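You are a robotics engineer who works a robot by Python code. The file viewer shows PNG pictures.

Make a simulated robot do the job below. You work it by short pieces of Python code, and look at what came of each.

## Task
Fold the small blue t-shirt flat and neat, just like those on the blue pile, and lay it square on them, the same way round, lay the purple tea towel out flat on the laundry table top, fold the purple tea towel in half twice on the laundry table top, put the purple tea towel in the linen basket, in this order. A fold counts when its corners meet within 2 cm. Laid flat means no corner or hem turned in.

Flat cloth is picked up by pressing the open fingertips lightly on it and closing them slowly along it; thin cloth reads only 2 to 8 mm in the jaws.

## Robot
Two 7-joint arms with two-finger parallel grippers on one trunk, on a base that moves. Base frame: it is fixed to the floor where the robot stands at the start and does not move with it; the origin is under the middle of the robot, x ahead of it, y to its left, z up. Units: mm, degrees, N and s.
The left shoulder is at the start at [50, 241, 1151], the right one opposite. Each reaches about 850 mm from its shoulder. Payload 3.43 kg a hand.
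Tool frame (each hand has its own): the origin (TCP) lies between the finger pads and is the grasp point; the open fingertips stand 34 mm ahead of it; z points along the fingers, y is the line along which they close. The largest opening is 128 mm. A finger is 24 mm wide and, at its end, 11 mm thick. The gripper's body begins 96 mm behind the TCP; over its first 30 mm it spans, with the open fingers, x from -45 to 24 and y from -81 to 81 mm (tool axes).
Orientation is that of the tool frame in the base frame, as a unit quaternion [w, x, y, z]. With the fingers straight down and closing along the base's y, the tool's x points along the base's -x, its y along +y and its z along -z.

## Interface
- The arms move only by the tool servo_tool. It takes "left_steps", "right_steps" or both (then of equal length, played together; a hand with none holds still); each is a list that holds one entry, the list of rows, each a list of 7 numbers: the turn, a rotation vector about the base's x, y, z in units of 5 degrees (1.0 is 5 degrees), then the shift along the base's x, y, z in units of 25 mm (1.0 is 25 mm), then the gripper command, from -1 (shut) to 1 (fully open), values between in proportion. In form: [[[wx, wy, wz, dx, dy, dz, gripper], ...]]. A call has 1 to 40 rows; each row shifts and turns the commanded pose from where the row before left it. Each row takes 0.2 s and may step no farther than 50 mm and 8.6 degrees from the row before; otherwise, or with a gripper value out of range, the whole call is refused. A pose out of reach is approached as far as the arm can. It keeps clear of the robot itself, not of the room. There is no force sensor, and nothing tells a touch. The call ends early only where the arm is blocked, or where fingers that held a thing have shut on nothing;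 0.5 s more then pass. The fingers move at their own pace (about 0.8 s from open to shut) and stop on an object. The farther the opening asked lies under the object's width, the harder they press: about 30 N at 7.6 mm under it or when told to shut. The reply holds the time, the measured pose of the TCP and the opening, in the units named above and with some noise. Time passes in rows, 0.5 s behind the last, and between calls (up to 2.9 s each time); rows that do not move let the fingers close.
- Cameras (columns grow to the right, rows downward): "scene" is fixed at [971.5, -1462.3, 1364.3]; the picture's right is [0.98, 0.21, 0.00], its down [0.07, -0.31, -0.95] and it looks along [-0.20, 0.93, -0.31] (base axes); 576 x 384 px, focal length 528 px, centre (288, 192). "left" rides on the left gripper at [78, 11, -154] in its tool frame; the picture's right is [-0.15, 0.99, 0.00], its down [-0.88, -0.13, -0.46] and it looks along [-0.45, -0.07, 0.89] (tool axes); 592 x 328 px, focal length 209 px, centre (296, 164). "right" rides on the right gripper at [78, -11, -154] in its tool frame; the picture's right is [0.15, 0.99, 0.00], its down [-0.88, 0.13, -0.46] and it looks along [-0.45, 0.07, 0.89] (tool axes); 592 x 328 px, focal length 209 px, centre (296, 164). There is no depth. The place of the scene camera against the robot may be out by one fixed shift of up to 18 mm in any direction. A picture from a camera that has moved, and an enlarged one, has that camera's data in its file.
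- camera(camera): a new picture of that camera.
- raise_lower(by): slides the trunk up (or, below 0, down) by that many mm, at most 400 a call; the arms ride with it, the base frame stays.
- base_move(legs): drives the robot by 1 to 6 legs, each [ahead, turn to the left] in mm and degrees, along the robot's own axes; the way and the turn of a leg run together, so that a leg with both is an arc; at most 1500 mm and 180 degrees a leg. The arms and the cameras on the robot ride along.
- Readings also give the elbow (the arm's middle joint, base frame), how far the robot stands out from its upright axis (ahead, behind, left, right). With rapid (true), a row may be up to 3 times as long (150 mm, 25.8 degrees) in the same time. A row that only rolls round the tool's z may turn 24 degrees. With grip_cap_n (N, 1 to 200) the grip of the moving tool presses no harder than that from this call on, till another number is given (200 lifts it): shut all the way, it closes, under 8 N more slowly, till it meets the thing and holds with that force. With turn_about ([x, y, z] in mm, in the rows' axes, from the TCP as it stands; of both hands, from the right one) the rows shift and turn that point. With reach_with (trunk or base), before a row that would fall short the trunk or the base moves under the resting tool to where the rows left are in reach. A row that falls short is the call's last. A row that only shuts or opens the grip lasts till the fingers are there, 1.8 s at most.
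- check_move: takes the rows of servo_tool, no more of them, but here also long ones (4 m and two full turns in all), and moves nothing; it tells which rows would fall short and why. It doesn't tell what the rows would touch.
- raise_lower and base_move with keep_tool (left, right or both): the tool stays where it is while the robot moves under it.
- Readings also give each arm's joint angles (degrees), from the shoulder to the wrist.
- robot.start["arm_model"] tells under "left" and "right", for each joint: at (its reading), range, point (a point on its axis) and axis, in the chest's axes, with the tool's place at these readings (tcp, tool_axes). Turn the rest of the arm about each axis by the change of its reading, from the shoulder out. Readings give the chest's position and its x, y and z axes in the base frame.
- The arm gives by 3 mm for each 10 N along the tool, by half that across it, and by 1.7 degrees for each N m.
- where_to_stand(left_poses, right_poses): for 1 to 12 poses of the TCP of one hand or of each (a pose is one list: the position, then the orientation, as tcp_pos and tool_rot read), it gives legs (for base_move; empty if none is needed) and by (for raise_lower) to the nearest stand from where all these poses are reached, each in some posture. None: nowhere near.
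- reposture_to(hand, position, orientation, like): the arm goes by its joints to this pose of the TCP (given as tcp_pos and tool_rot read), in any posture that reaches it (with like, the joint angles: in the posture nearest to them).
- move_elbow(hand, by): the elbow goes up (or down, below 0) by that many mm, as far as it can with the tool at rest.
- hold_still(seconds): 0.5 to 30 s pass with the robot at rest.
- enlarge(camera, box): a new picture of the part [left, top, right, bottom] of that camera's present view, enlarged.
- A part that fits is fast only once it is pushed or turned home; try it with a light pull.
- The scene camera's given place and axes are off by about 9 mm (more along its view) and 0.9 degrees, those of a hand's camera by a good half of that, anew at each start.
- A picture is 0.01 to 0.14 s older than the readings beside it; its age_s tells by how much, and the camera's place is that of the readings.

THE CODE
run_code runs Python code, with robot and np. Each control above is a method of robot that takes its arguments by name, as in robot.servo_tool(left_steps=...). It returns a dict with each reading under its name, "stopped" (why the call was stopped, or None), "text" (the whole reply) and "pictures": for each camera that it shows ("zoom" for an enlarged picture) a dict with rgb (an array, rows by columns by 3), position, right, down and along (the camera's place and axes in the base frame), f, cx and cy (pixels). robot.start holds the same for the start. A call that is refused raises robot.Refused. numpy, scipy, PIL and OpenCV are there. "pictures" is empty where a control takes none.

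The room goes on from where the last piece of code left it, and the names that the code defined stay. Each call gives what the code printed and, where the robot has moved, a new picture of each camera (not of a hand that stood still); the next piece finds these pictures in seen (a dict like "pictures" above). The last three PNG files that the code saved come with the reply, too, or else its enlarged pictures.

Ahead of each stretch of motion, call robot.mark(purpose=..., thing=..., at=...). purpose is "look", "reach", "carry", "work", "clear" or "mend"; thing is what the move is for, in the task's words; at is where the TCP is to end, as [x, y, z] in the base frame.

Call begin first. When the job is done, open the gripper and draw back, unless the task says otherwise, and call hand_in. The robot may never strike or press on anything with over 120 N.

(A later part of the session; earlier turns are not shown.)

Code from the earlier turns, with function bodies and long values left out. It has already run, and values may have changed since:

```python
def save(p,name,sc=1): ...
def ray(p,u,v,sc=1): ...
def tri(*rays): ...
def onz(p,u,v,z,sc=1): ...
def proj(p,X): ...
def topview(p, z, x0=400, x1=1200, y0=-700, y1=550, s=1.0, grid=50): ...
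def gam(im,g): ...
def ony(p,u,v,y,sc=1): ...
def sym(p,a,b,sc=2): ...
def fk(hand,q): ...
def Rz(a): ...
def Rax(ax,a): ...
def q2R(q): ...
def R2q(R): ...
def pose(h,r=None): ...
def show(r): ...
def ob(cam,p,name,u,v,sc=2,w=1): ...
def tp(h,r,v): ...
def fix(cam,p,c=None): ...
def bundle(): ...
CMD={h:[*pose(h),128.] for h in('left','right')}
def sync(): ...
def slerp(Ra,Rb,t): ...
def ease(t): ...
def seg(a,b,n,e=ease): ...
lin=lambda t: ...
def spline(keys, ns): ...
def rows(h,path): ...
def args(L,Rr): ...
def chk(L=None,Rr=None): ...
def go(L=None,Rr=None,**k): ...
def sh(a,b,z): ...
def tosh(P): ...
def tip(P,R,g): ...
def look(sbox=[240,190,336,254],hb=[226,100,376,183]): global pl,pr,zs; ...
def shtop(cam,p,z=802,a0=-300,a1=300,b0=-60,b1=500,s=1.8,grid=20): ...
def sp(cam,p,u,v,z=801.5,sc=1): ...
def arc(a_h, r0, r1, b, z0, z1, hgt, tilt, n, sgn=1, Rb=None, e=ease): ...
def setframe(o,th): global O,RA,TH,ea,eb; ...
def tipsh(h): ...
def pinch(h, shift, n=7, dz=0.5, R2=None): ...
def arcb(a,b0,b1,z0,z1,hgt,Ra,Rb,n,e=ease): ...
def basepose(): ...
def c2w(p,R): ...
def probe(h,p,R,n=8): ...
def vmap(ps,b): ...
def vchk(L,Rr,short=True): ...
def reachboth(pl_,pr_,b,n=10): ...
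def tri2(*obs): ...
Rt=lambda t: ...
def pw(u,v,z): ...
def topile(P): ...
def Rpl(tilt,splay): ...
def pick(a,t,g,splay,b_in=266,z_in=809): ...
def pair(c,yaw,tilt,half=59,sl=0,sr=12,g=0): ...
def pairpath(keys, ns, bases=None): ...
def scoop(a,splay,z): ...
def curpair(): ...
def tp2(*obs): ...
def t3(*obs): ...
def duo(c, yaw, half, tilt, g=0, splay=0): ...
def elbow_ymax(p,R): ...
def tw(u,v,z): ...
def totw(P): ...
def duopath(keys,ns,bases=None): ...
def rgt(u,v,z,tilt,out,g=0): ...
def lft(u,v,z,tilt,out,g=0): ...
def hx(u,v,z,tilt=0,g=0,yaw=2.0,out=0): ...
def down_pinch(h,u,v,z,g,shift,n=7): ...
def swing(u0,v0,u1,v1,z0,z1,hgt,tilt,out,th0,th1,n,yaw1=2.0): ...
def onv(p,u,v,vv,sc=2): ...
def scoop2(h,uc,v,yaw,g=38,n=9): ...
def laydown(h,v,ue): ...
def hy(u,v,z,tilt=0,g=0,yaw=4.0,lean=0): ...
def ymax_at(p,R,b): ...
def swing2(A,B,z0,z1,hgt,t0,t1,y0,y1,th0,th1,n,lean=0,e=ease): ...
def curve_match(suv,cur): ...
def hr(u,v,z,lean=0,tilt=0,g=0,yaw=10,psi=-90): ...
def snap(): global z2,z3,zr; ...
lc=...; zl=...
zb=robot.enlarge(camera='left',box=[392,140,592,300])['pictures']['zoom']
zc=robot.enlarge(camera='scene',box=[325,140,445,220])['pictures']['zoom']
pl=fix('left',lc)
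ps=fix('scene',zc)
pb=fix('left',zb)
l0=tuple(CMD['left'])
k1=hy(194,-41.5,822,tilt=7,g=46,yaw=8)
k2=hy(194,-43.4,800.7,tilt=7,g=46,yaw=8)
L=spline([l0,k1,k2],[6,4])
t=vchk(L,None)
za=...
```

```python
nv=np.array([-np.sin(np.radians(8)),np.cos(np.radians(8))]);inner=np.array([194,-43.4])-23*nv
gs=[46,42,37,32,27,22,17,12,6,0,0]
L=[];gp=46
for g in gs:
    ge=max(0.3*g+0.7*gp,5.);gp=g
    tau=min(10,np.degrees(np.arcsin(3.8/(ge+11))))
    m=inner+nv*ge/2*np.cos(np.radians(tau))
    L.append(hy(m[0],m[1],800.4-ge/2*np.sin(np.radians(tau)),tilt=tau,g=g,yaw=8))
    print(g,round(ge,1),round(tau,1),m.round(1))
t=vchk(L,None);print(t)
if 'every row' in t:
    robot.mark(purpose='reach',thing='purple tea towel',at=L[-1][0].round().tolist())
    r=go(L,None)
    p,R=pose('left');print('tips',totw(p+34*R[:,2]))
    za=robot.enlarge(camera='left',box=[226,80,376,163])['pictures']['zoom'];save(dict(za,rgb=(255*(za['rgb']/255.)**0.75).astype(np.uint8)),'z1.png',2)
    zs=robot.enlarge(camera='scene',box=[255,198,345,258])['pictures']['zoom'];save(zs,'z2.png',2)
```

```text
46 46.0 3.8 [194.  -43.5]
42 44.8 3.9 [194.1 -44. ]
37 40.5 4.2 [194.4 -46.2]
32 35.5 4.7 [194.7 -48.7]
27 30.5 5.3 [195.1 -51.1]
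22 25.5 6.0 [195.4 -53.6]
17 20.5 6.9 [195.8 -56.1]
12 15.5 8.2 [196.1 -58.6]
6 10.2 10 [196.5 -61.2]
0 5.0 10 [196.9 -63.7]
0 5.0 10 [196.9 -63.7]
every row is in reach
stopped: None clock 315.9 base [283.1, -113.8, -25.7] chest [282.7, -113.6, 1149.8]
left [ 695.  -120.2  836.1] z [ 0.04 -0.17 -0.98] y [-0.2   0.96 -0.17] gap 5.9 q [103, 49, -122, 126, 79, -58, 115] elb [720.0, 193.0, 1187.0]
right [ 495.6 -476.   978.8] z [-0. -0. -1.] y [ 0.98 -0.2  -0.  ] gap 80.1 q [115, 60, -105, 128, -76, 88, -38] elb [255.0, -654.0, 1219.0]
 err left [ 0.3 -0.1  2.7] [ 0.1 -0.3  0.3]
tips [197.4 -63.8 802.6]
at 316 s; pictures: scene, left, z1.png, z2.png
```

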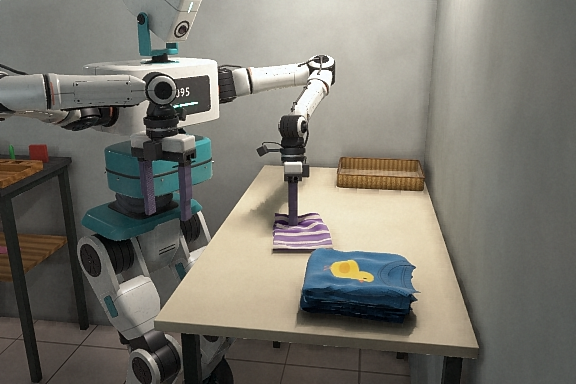

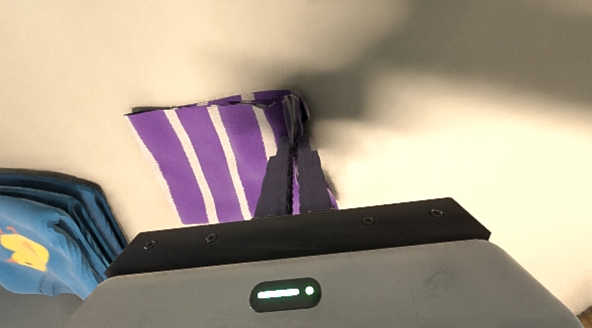

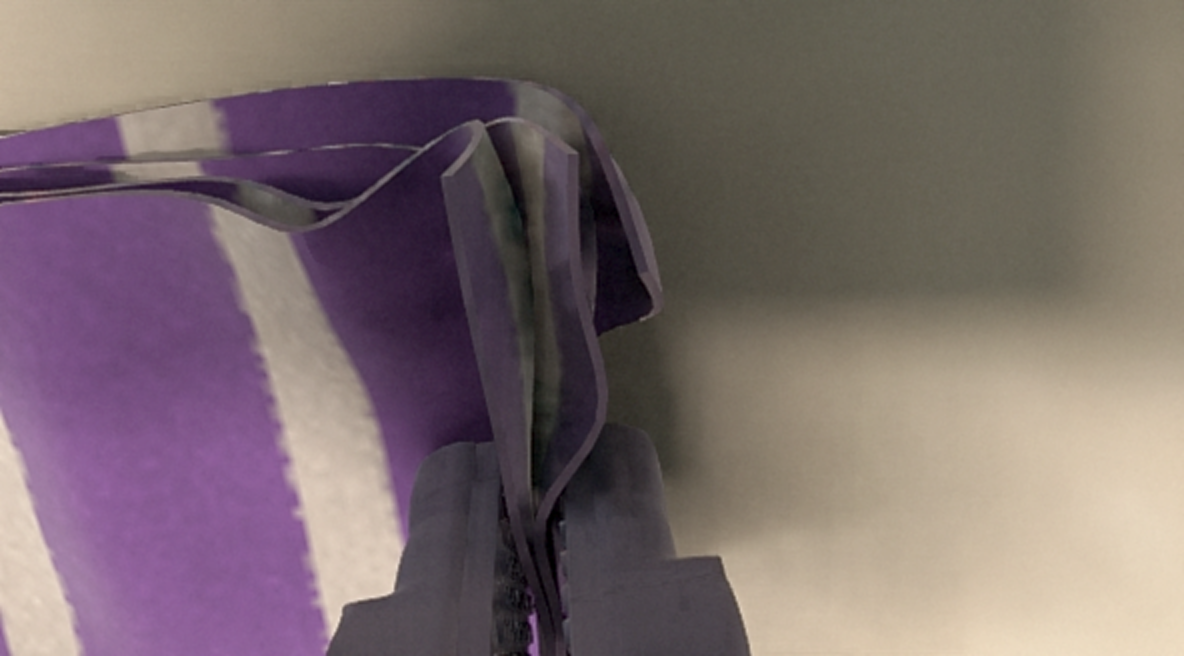

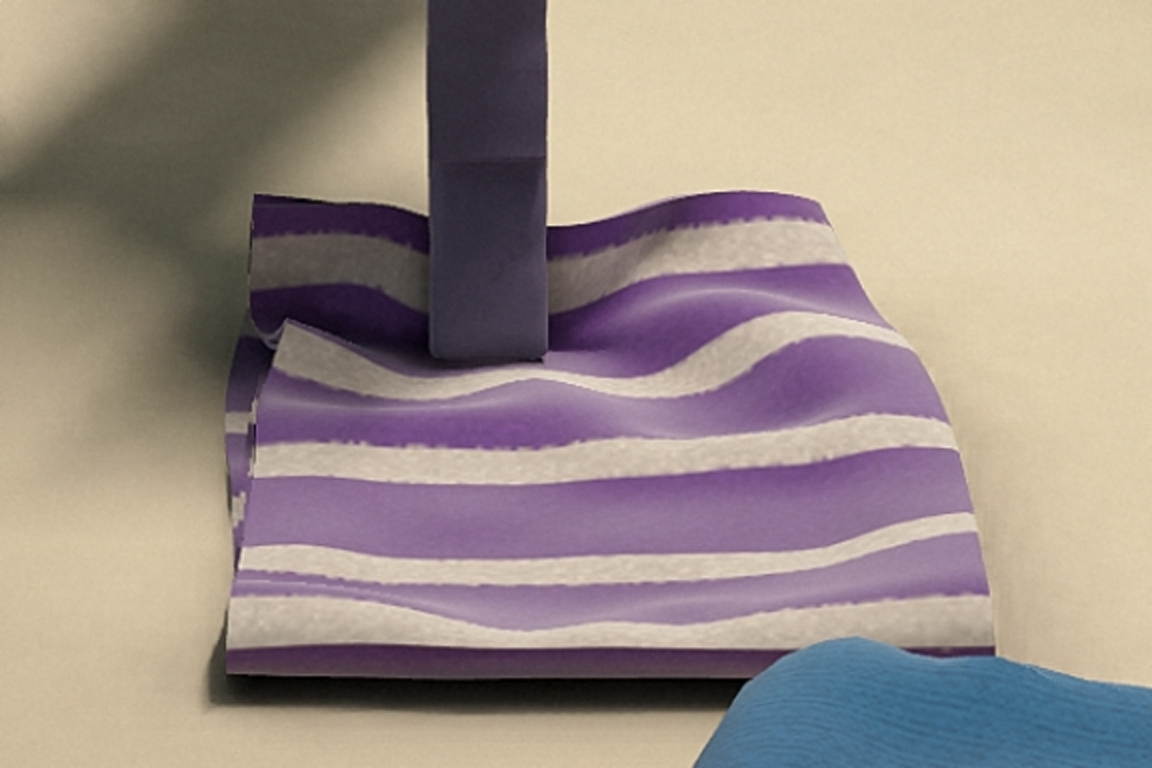

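```python
l0=tuple(CMD['left'])
k1=hy(199,-78,850,tilt=12,g=0,yaw=8)
L=seg(l0,k1,5)
t=vchk(L,None);print(t)
if 'every row' in t:
    robot.mark(purpose='carry',thing='purple tea towel',at=k1[0].round().tolist())
    r=go(L,None)
    p,R=pose('left');print('tips',totw(p+34*R[:,2]))
    za=robot.enlarge(camera='left',box=[216,70,386,164])['pictures']['zoom'];save(dict(za,rgb=(255*(za['rgb']/255.)**0.65).astype(np.uint8)),'z1.png',2)
    zs=robot.enlarge(camera='scene',box=[250,188,346,252])['pictures']['zoom'];save(zs,'z2.png',2)
    zr=robot.enlarge(camera='right',box=[296,0,592,164])['pictures']['zoom'];save(zr,'z3.png',1)
```

```text
every row is in reach
stopped: None clock 317.4 base [283.1, -113.8, -25.7] chest [283.0, -113.5, 1150.4]
left [ 697.  -132.3  884.1] z [ 0.05 -0.19 -0.98] y [-0.2   0.96 -0.2 ] gap 3.6 q [109, 50, -119, 127, 86, -61, 114] elb [715.0, 198.0, 1210.0]
right [ 495.9 -475.8  978.8] z [-0. -0. -1.] y [ 0.98 -0.2  -0.  ] gap 80.1 q [115, 60, -105, 128, -76, 88, -38] elb [255.0, -654.0, 1219.0]
 err left [-0.5  0.8  0.8] [ 0.6 -0.2  0.3]
tips [198.7 -76.9 850.8]
at 317 s; pictures: scene, left, z1.png, z2.png, z3.png
```

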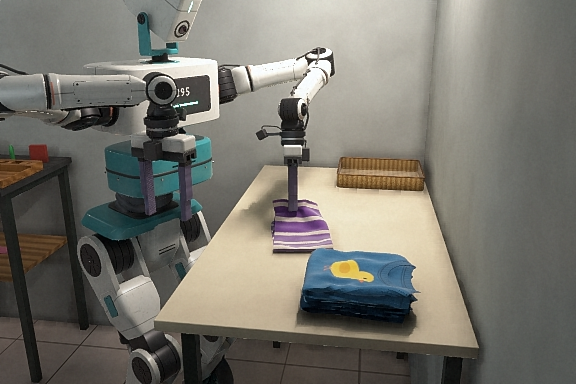

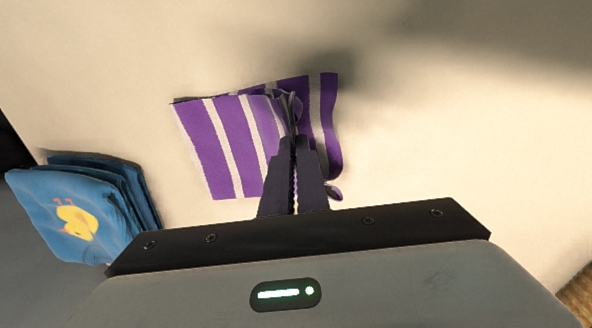

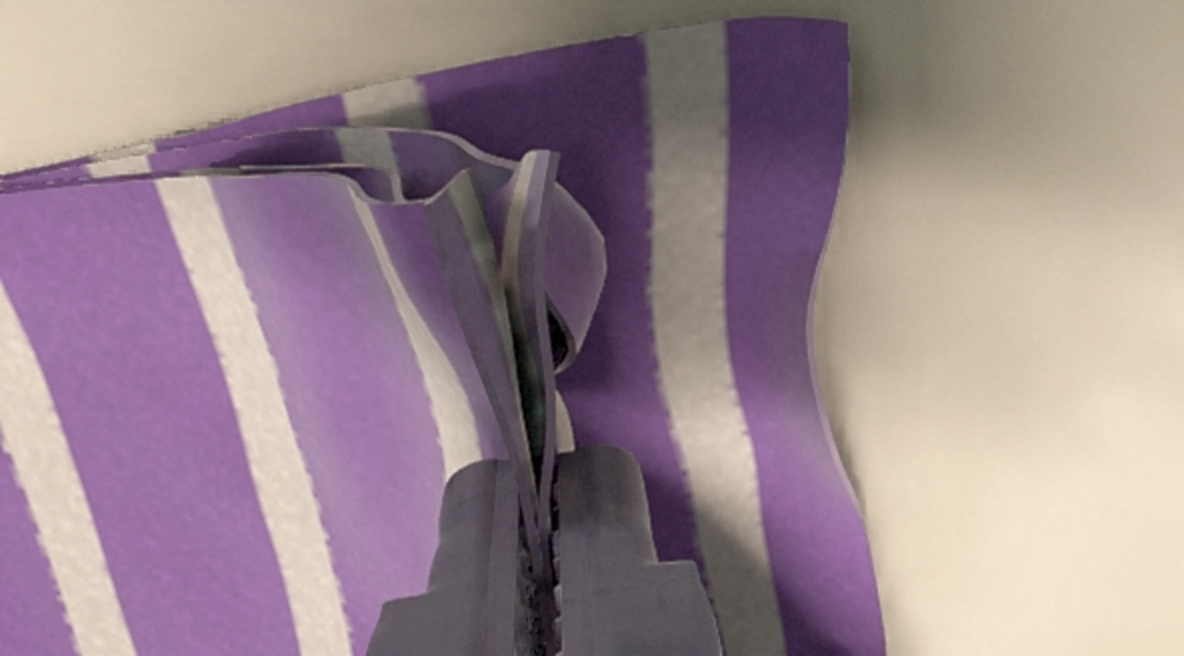

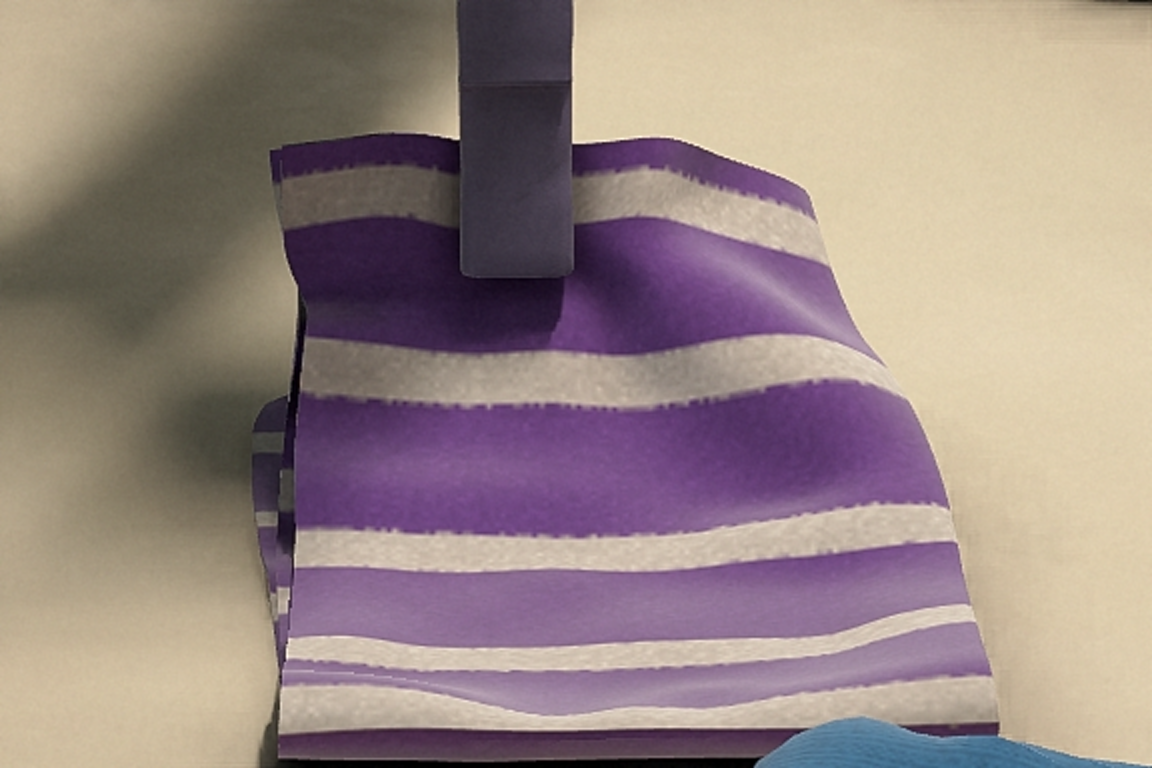

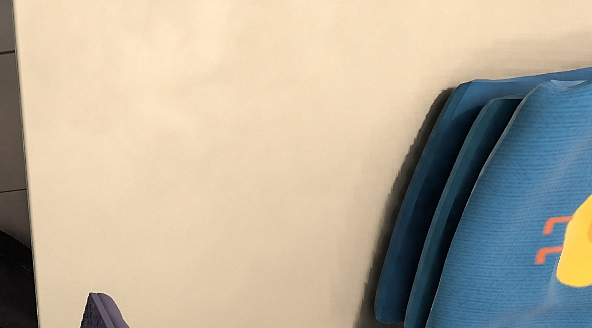

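```python
za=robot.enlarge(camera='left',box=[250,80,350,140])['pictures']['zoom'];save(dict(za,rgb=(255*(za['rgb']/255.)**0.5).astype(np.uint8)),'z1.png',2)
zb=robot.enlarge(camera='left',box=[280,140,400,215])['pictures']['zoom'];save(dict(zb,rgb=(255*(zb['rgb']/255.)**0.7).astype(np.uint8)),'z2.png',2)
lc=robot.camera(camera='left')['pictures']['left'];save(lc,'z3.png',2)
pl=fix('left',lc)
print(totw(pl['position']))
for u,v in [(674,146),(662,250),(683,340)]:
    print(u,v,[totw(onz(pl,u,v,z,2)).tolist() for z in (800,)])
```

```text
[ 112.4  -39.9 1040. ]
674 146 [[133.8, -42.4, 800.0]]
662 250 [[190.0, -43.8, 800.0]]
683 340 [[248.9, -25.1, 800.0]]
at 317 s; pictures: z1.png, z2.png, z3.png
```

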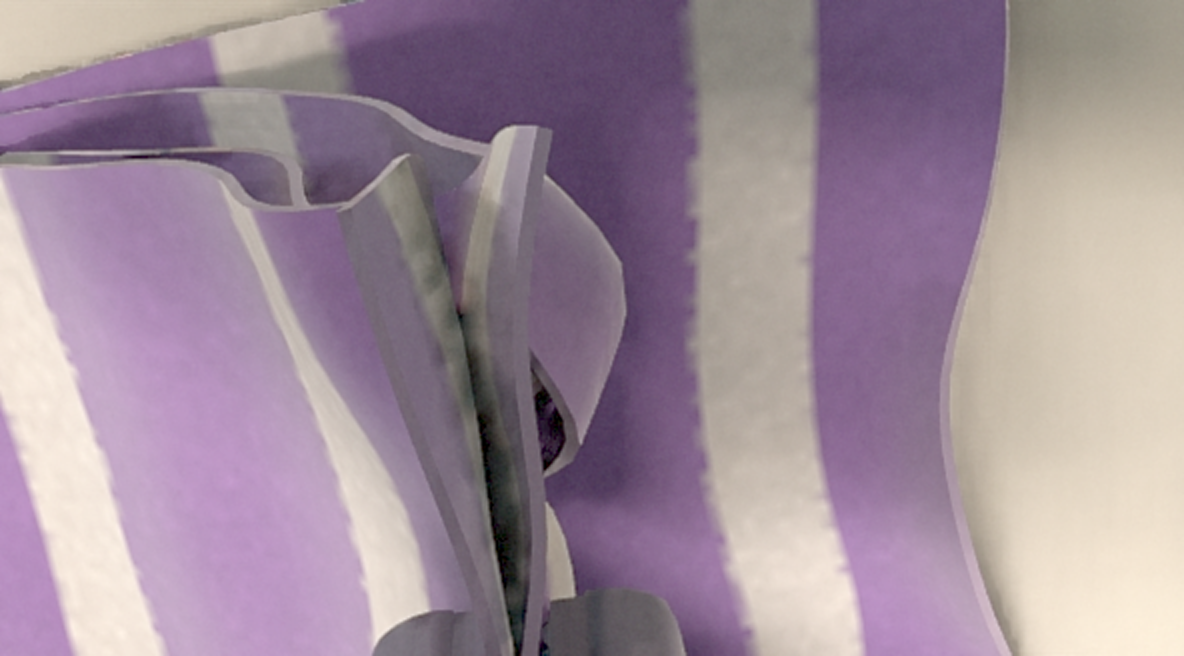

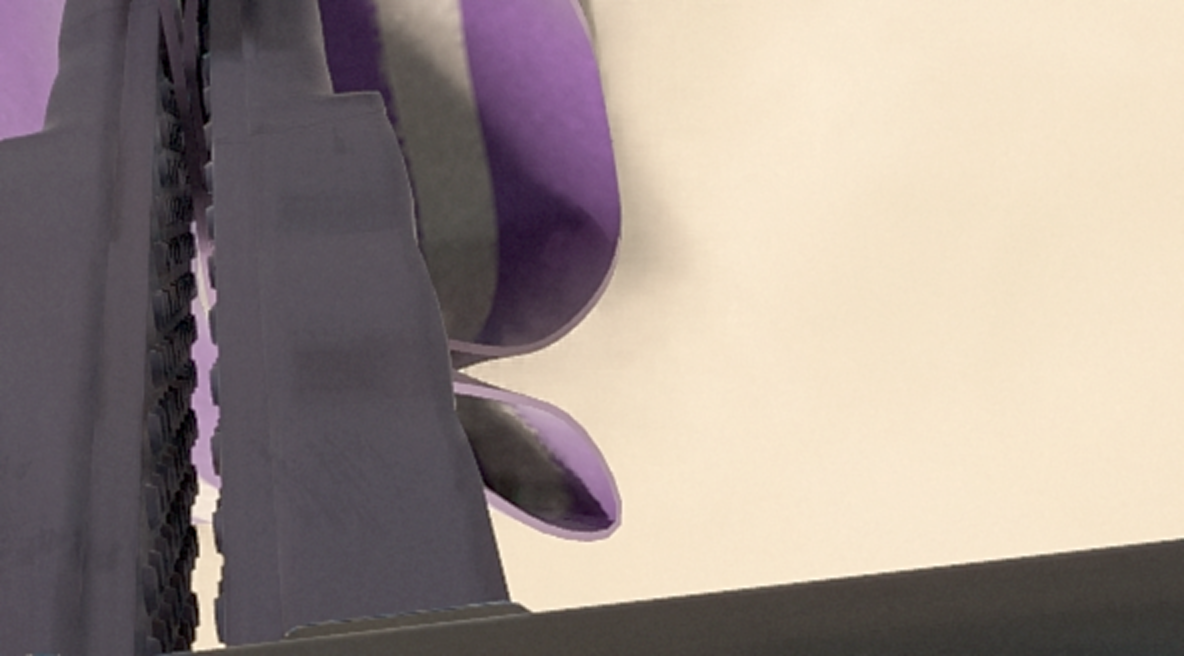

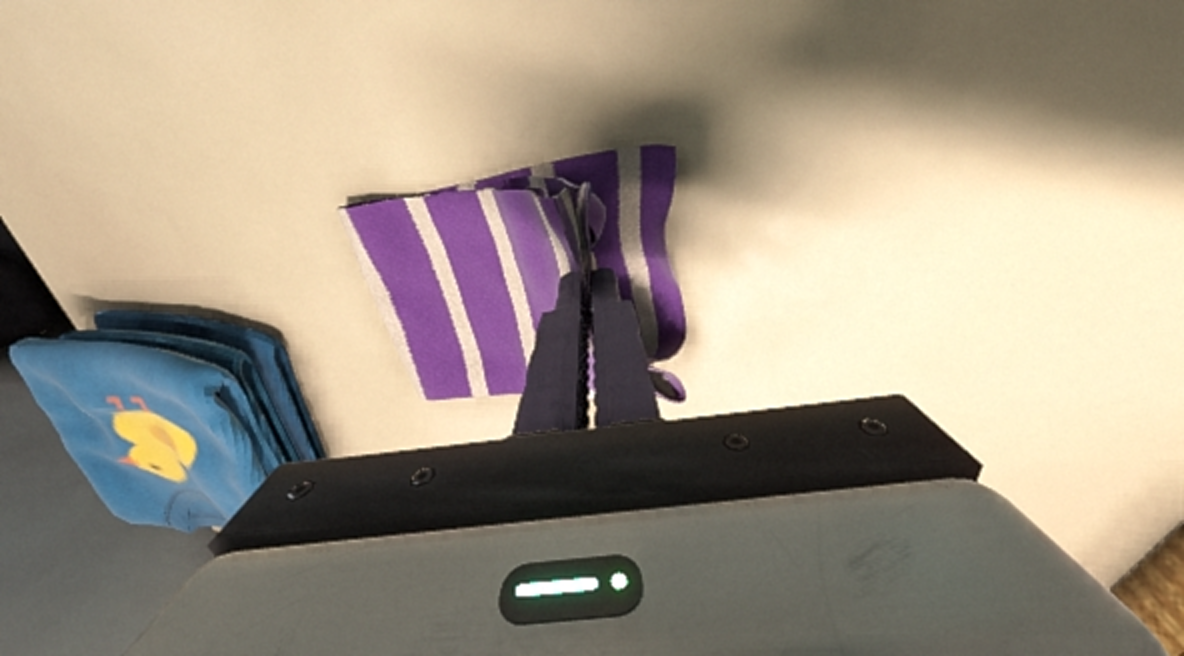

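```python
l0=tuple(CMD['left'])
k1=hy(197.3,-66,812,tilt=10,g=0,yaw=8)
k2=hy(196.2,-58,814,tilt=6,g=68,yaw=8)
L=seg(l0,k1,5)
n=6
for i in range(1,n+2):
    s=np.clip((i-0.7)/n,0,1)
    L.append((k1[0]+(k2[0]-k1[0])*s,slerp(k1[1],k2[1],s),68*min(1,i/n)))
t=vchk(L,None);print(t)
if 'every row' in t:
    robot.mark(purpose='mend',thing='purple tea towel',at=k2[0].round().tolist())
    r=go(L,None)
    p,R=pose('left');print('tips',totw(p+34*R[:,2]))
    za=robot.enlarge(camera='left',box=[216,70,386,164])['pictures']['zoom'];save(dict(za,rgb=(255*(za['rgb']/255.)**0.65).astype(np.uint8)),'z1.png',2)
    zs=robot.enlarge(camera='scene',box=[255,198,345,258])['pictures']['zoom'];save(zs,'z2.png',2)
```

```text
every row is in reach
stopped: None clock 320.1 base [283.1, -113.8, -25.7] chest [283.1, -113.6, 1150.4]
left [ 693.8 -116.7  848.5] z [ 0.02 -0.1  -0.99] y [-0.21  0.97 -0.11] gap 67.7 q [105, 47, -121, 125, 84, -62, 114] elb [722.0, 184.0, 1196.0]
right [ 496.  -476.   978.7] z [-0. -0. -1.] y [ 0.98 -0.2  -0.  ] gap 80.1 q [115, 60, -105, 128, -76, 88, -38] elb [255.0, -654.0, 1219.0]
 err left [-0.3  0.   0.7] [-0.1 -0.1  0.3]
tips [195.9 -58.  814.7]
at 320 s; pictures: scene, left, z1.png, z2.png
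```

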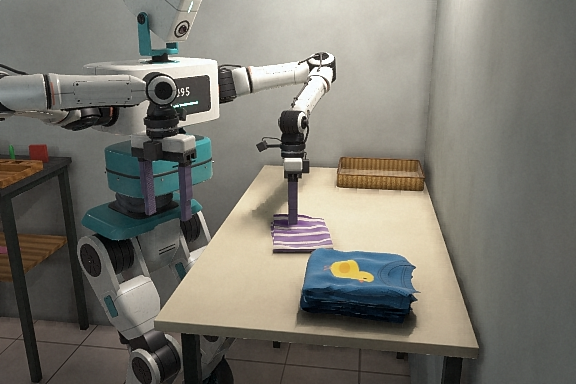

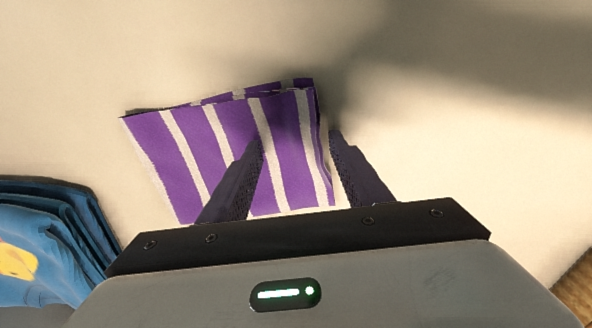

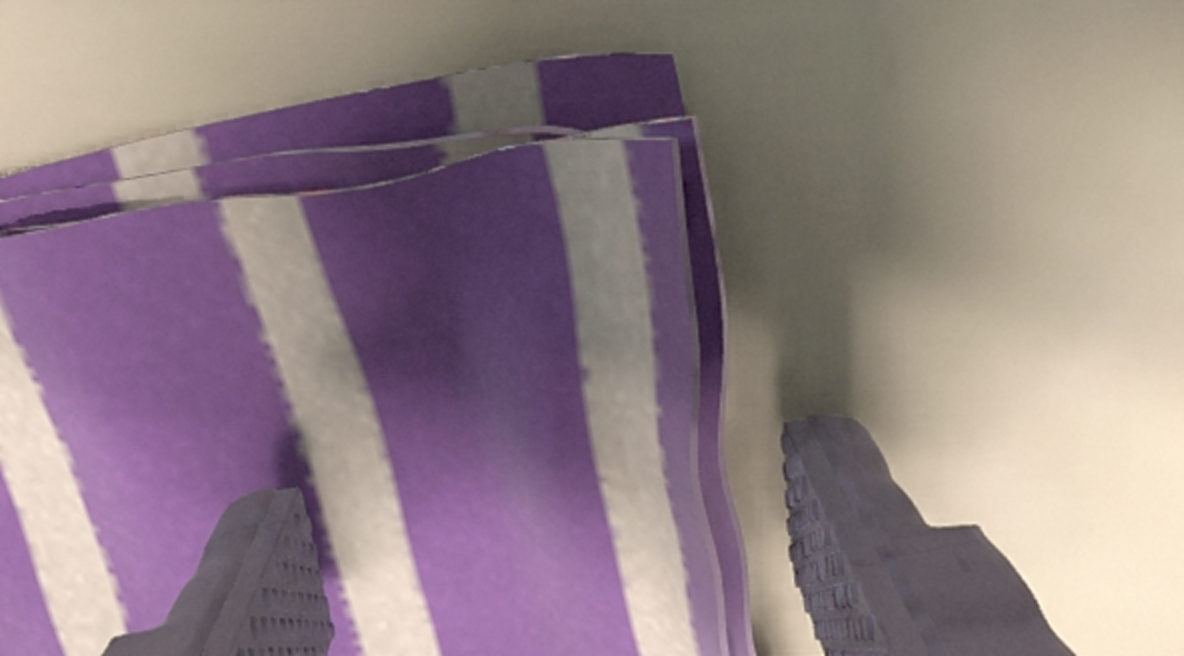

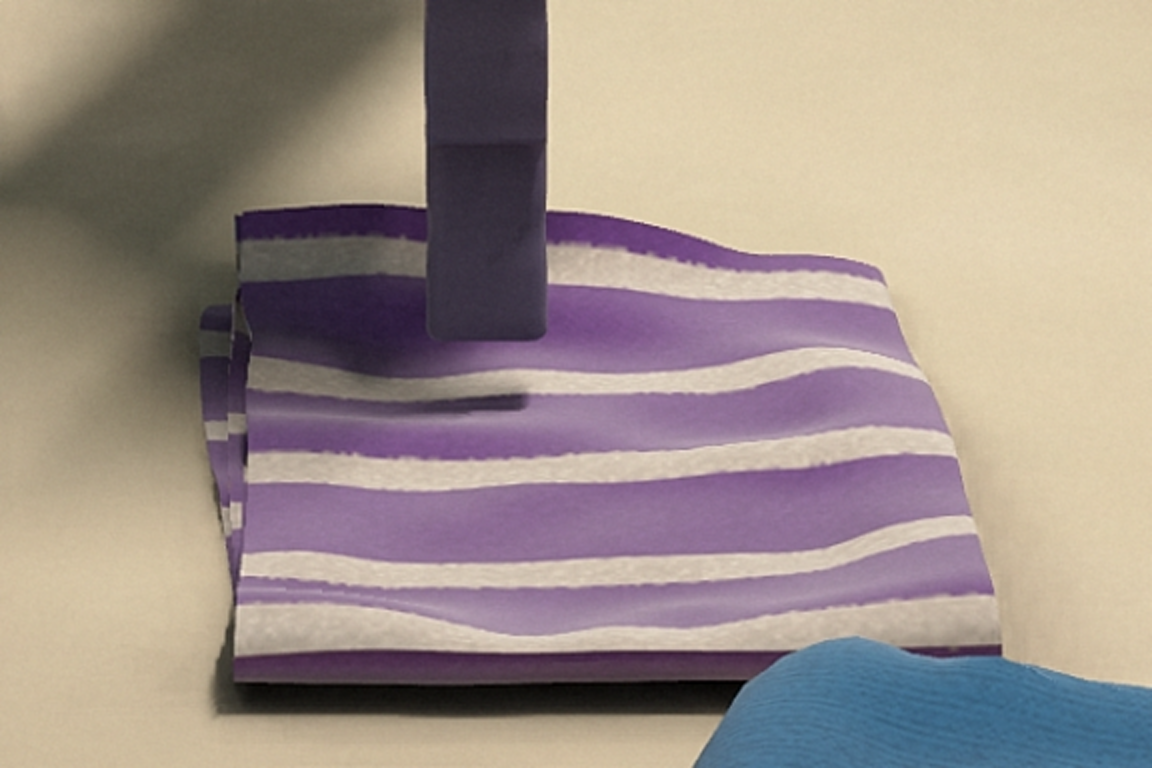

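```python
print('L4',[ (totw(P),e) for P,e in [t3(('left',za,678,140),('scene',zs,243,213))]])
print('L3',[ (totw(P),e) for P,e in [t3(('left',za,695,118),('scene',zs,235,216))]])
print('L1',[ (totw(P),e) for P,e in [t3(('left',za,672,55),('scene',zs,201,310))]], totw(onz(fix('left',za),672,55,800,2)))
zb=robot.enlarge(camera='left',box=[260,70,340,114])['pictures']['zoom'];save(dict(zb,rgb=(255*(zb['rgb']/255.)**0.5).astype(np.uint8)),'z1.png',2)
zc=robot.enlarge(camera='scene',box=[262,208,298,232])['pictures']['zoom'];save(dict(zc,rgb=(255*(zc['rgb']/255.)**0.6).astype(np.uint8)),'z2.png',2)
zd=robot.enlarge(camera='left',box=[270,150,390,216])['pictures']['zoom'];save(dict(zd,rgb=(255*(zd['rgb']/255.)**0.8).astype(np.uint8)),'z3.png',2)
# can the hand turn +90 on the way to the basket?
l0=tuple(CMD['left'])
for yaw in (90,-90):
    def hb(u,v,z,tilt,yw): return hy(u,v,z,tilt=tilt,g=0,yaw=yw)
    P=spline([l0,hy(210,-150,1030,tilt=10,yaw=8),hy(380,150,1050,tilt=10,yaw=yaw/2),hy(520,414,1020,tilt=20 if yaw>0 else -20,yaw=yaw),hy(385,414,812,tilt=10 if yaw>0 else -10,yaw=yaw)],[7,10,10,8])
    print(yaw,vchk(P,None))
```

```text
L4 [(array([139.8, -41.7, 821.3]), [0.0, 0.0])]
L3 [(array([137.6, -39.8, 819.7]), [0.1, 0.1])]
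L1 [(array([131.5, -43.6, 798.8]), [0.9, 0.9])] [132.3 -43.3 800. ]
90 every row is in reach
-90 every row is in reach
at 320 s; pictures: scene, z1.png, z2.png, z3.png
```

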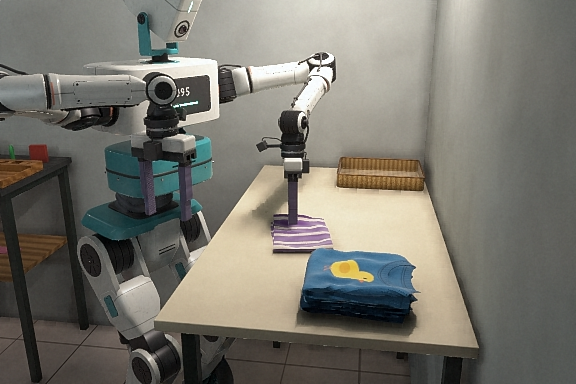

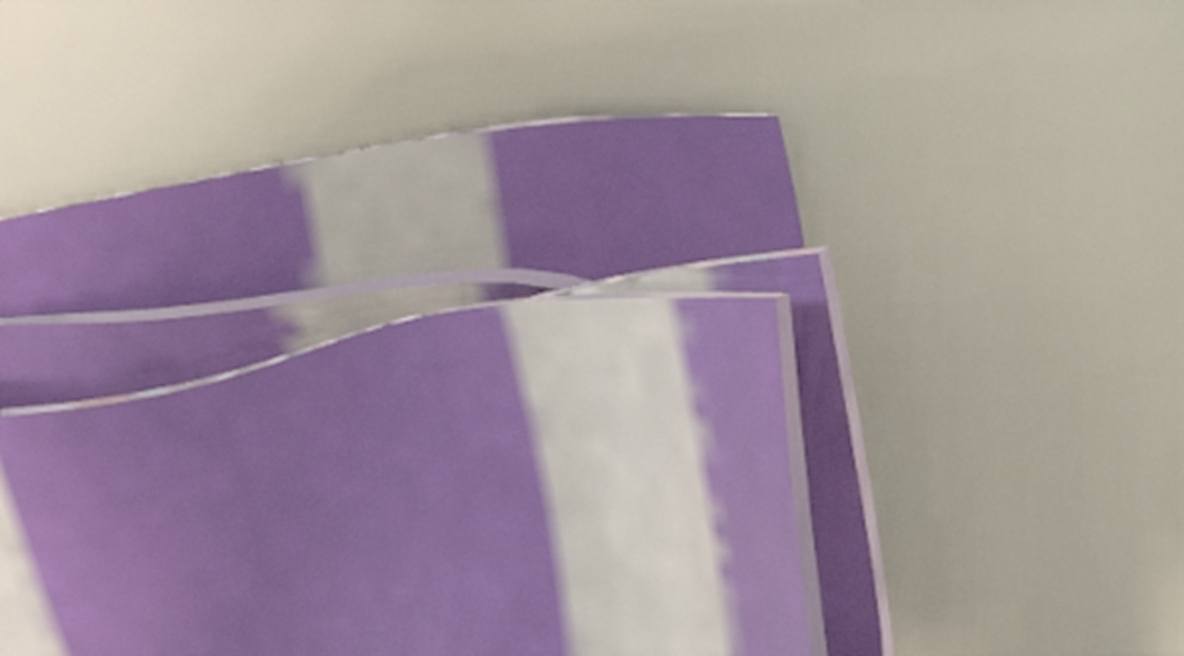

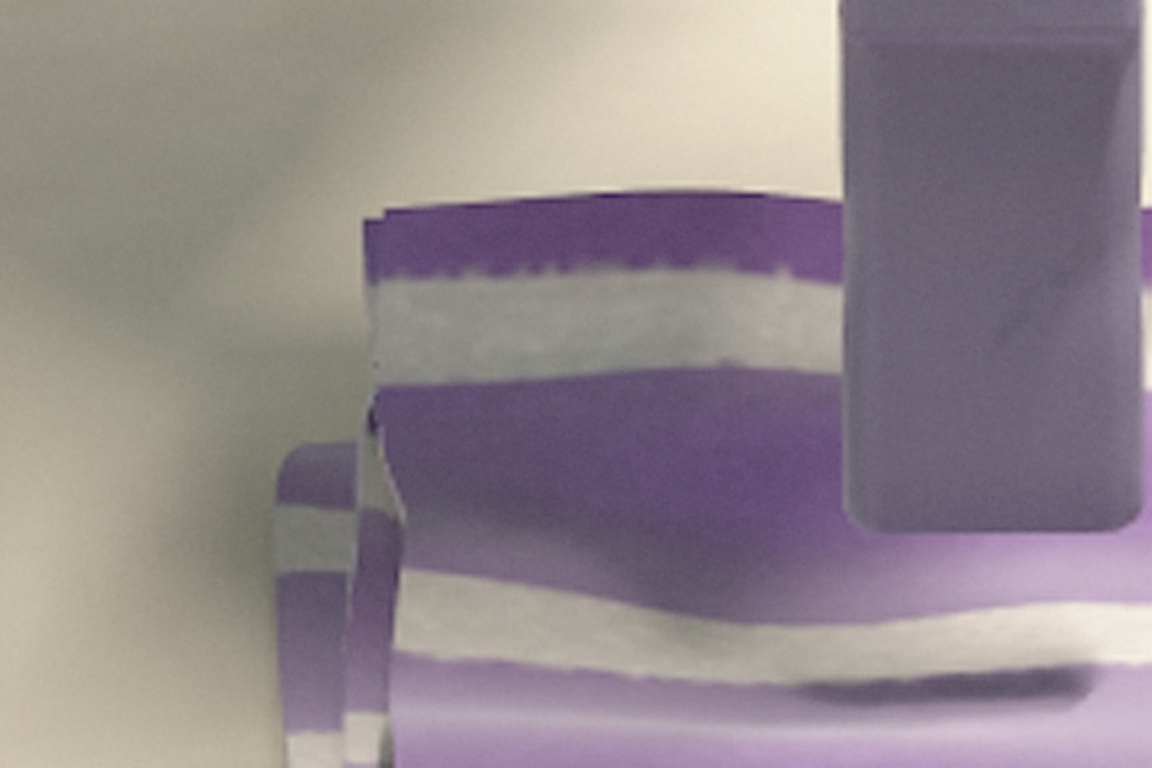

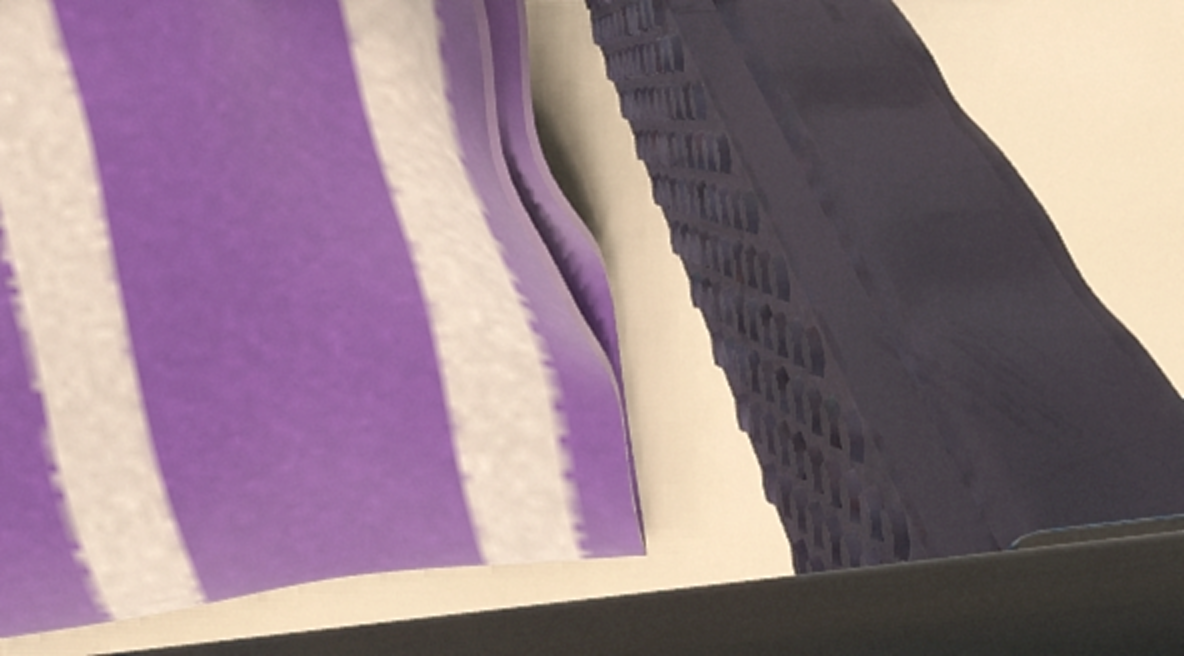

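```python
l0=tuple(CMD['left'])
k1=hy(197,-61,832,tilt=4,g=62,yaw=8.5);k2=hy(204.5,-77,826,tilt=0,g=54,yaw=8.5);k3=hy(205,-77,801.5,tilt=0,g=54,yaw=8.5)
L=spline([l0,k1,k2,k3],[2,3,4])
t=vchk(L,None);print(t)
if 'every row' in t:
    robot.mark(purpose='reach',thing='purple tea towel',at=k3[0].round().tolist())
    r=go(L,None)
    p,R=pose('left');print('tips',totw(p+34*R[:,2]))
    za=robot.enlarge(camera='left',box=[216,70,386,164])['pictures']['zoom'];save(dict(za,rgb=(255*(za['rgb']/255.)**0.65).astype(np.uint8)),'z1.png',2)
    zs=robot.enlarge(camera='scene',box=[255,198,345,258])['pictures']['zoom'];save(zs,'z2.png',2)
```

```text
every row is in reach
stopped: None clock 322.3 base [283.0, -113.8, -25.7] chest [282.6, -113.4, 1150.4]
left [ 704.8 -138.5  837.9] z [-0.    0.01 -1.  ] y [-0.21  0.98  0.01] gap 53.8 q [103, 37, -120, 115, 90, -66, 113] elb [735.0, 131.0, 1198.0]
right [ 495.6 -475.8  979. ] z [-0. -0. -1.] y [ 0.98 -0.2   0.  ] gap 80.1 q [115, 60, -105, 128, -76, 88, -38] elb [255.0, -654.0, 1219.0]
 err left [-0.   0.1  2.4] [0.5 0.  0.1]
tips [205.  -76.6 803.9]
at 322 s; pictures: scene, left, z1.png, z2.png
```

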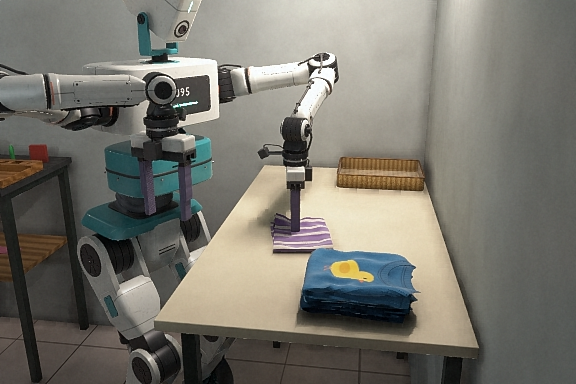

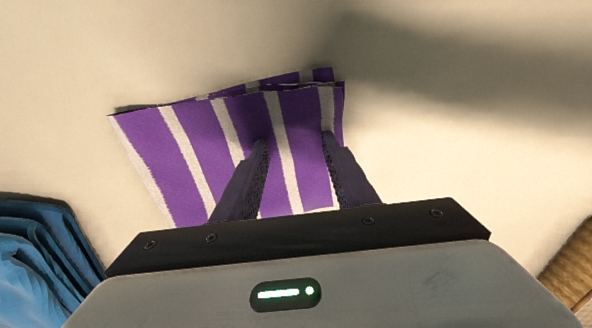

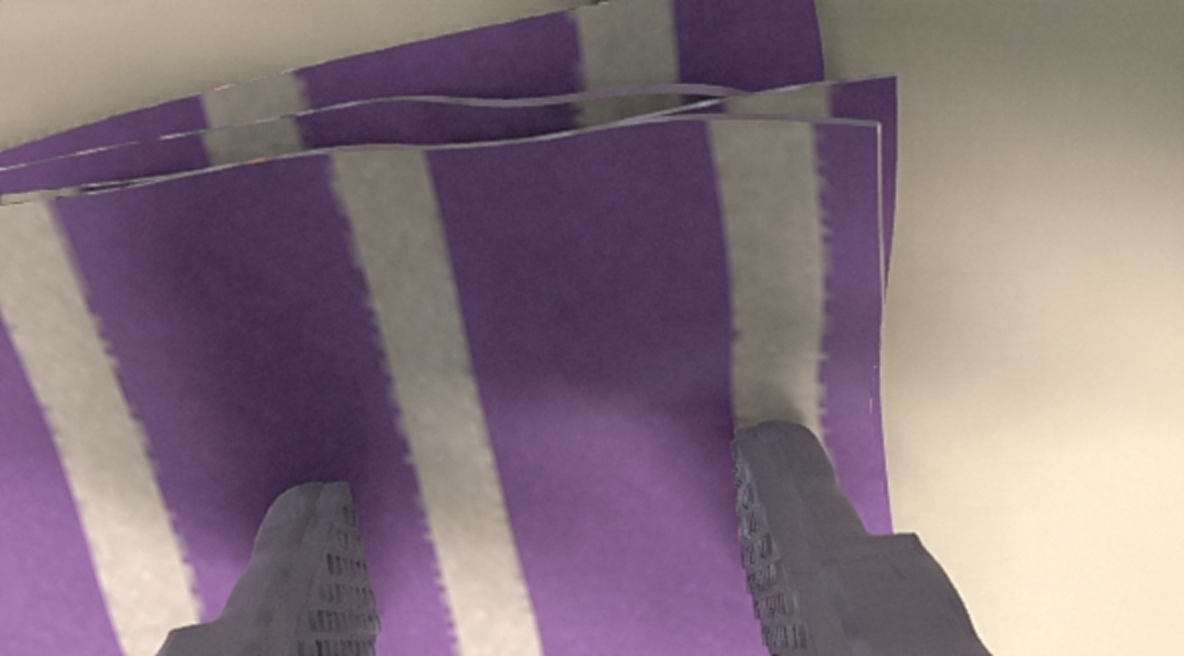

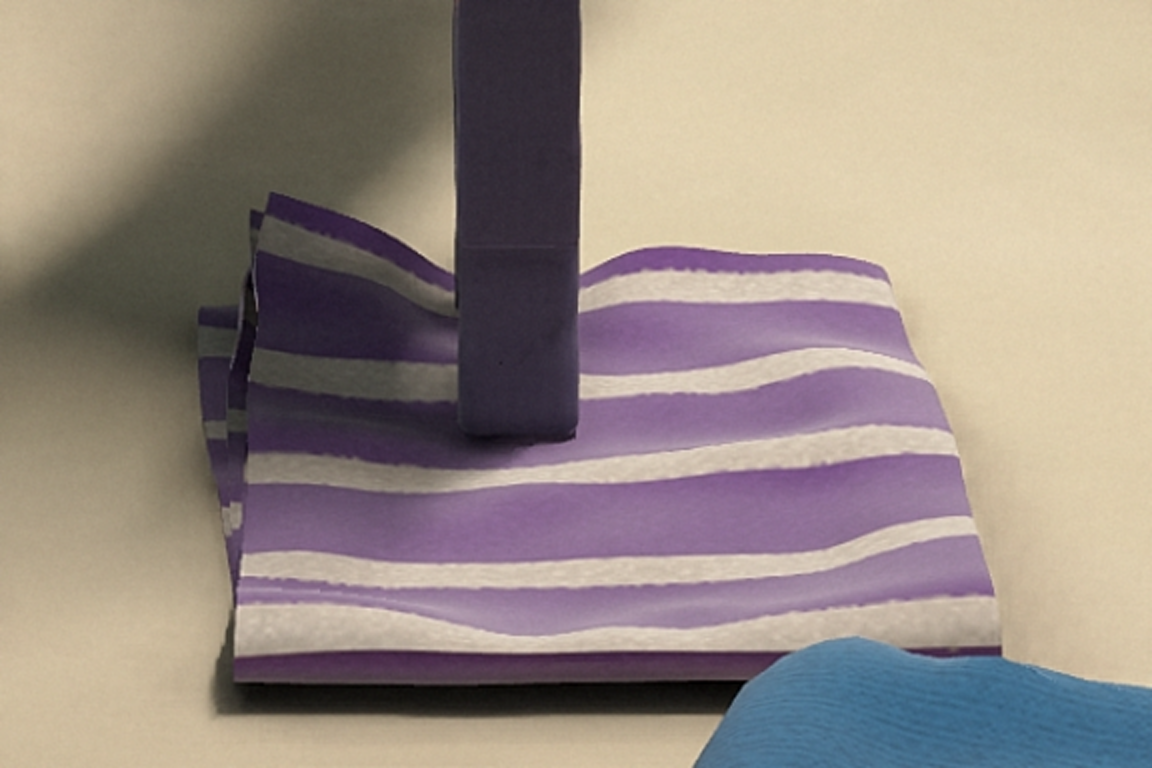

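```python
p0,R0_,g0=CMD['left']
L=[(p0,R0_,g) for g in (49,43,37,31,25,19,13,6,0,0)]
robot.mark(purpose='reach',thing='purple tea towel',at=p0.round().tolist())
r=go(L,None)
za=robot.enlarge(camera='left',box=[216,70,386,164])['pictures']['zoom'];save(dict(za,rgb=(255*(za['rgb']/255.)**0.65).astype(np.uint8)),'z1.png',2)
zs=robot.enlarge(camera='scene',box=[255,198,345,258])['pictures']['zoom'];save(zs,'z2.png',2)
```

```text
stopped: None clock 325.9 base [283.1, -113.8, -25.7] chest [282.8, -113.6, 1150.2]
left [ 705.2 -139.1  838.1] z [ 0. -0. -1.] y [-0.21  0.98 -0.  ] gap 3.4 q [103, 38, -120, 116, 90, -66, 113] elb [735.0, 133.0, 1198.0]
right [ 495.7 -476.   978.8] z [-0. -0. -1.] y [ 0.98 -0.2  -0.  ] gap 80.1 q [115, 60, -105, 128, -76, 88, -38] elb [255.0, -654.0, 1219.0]
 err left [ 0.4 -0.5  2.6] [-0.1 -0.2 -0.2]
at 326 s; pictures: scene, left, z1.png, z2.png
```

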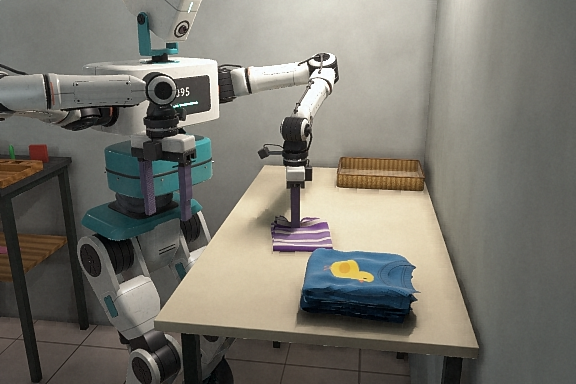

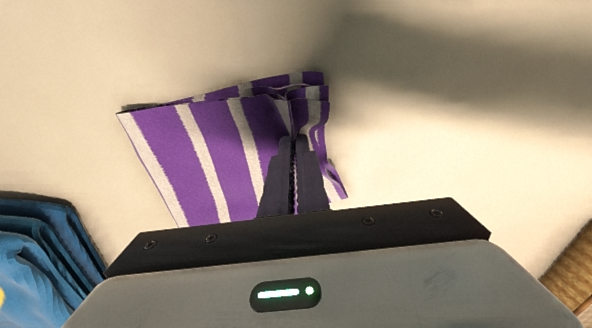

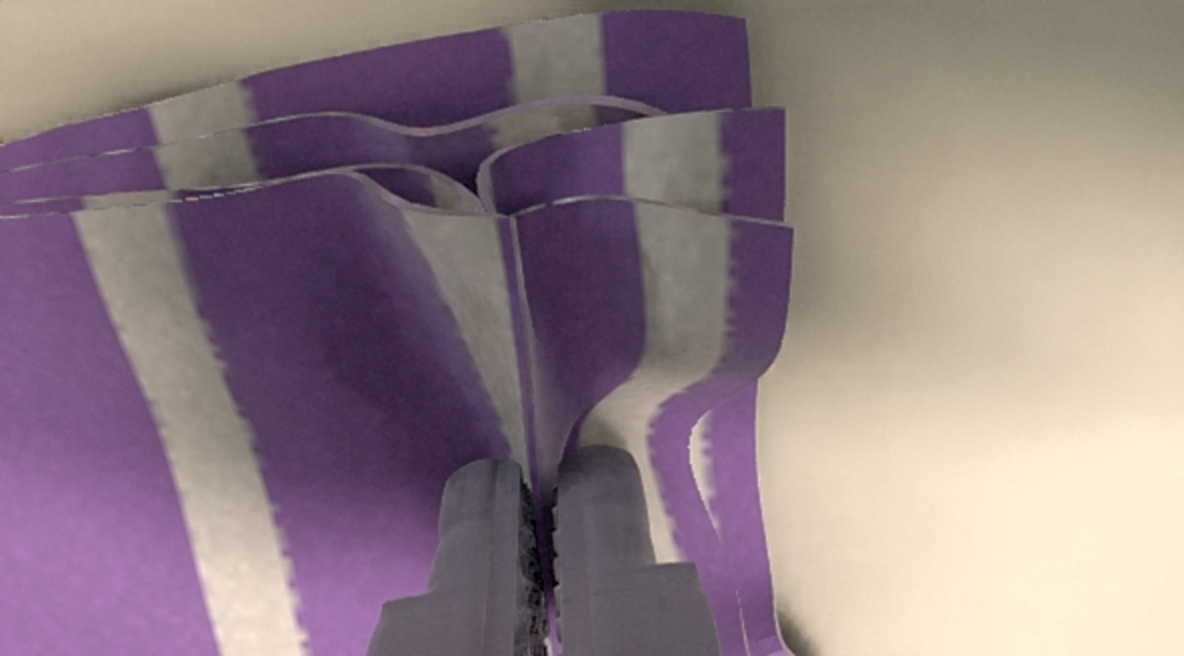

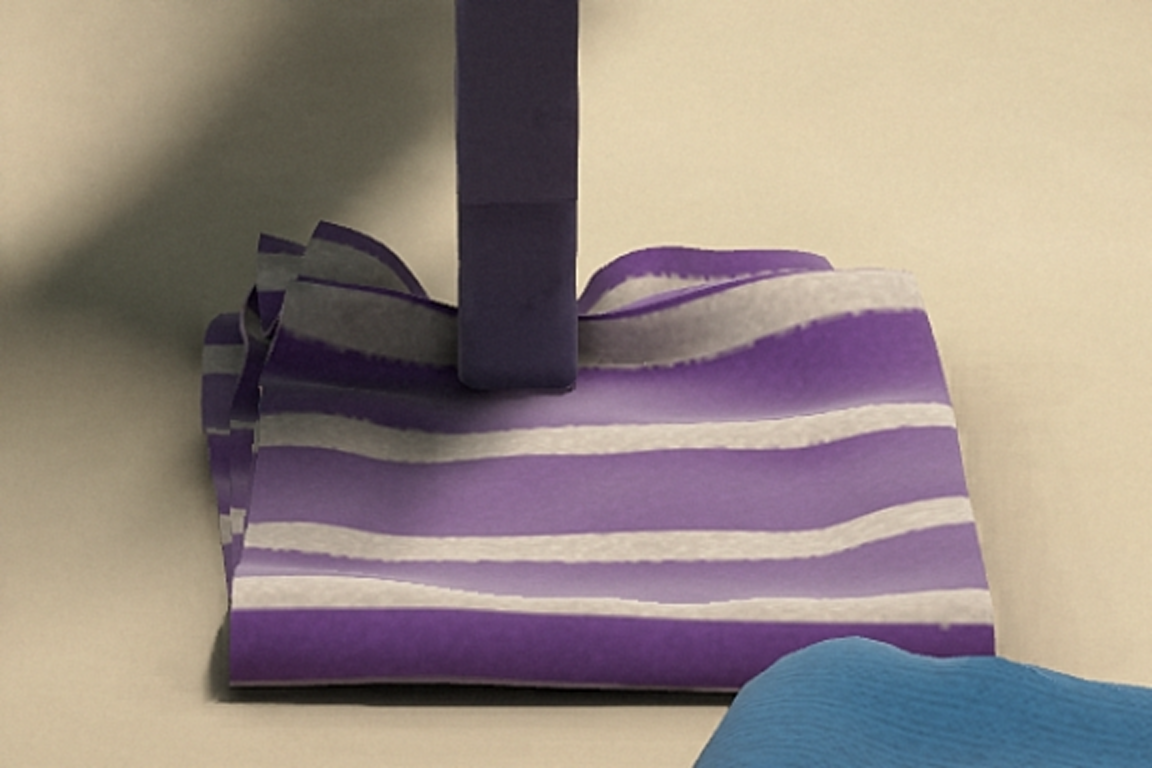

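```python
l0=tuple(CMD['left'])
k1=hy(207,-90,828,tilt=0,g=0,yaw=8.5);k2=hy(211,-118,858,tilt=0,g=0,yaw=8.5)
L=spline([l0,k1,k2],[3,4])
t=vchk(L,None);print(t)
if 'every row' in t:
    robot.mark(purpose='mend',thing='purple tea towel',at=k2[0].round().tolist())
    r=go(L,None)
    za=robot.enlarge(camera='left',box=[216,50,416,161])['pictures']['zoom'];save(dict(za,rgb=(255*(za['rgb']/255.)**0.65).astype(np.uint8)),'z1.png',2)
    zs=robot.enlarge(camera='scene',box=[250,190,346,254])['pictures']['zoom'];save(zs,'z2.png',2)
```

```text
every row is in reach
stopped: None clock 327.7 base [283.1, -113.8, -25.7] chest [283.1, -113.6, 1150.2]
left [ 713.6 -179.5  892. ] z [ 0.  0. -1.] y [-0.21  0.98  0.  ] gap 3.4 q [107, 32, -115, 109, 99, -71, 110] elb [733.0, 105.0, 1223.0]
right [ 496.  -475.9  978.7] z [-0. -0. -1.] y [ 0.98 -0.2  -0.  ] gap 80.1 q [115, 60, -105, 128, -76, 88, -38] elb [255.0, -654.0, 1219.0]
 err left [ 0.1 -0.4  0. ] [ 0.1 -0.1 -0.2]
at 328 s; pictures: scene, left, z1.png, z2.png
```

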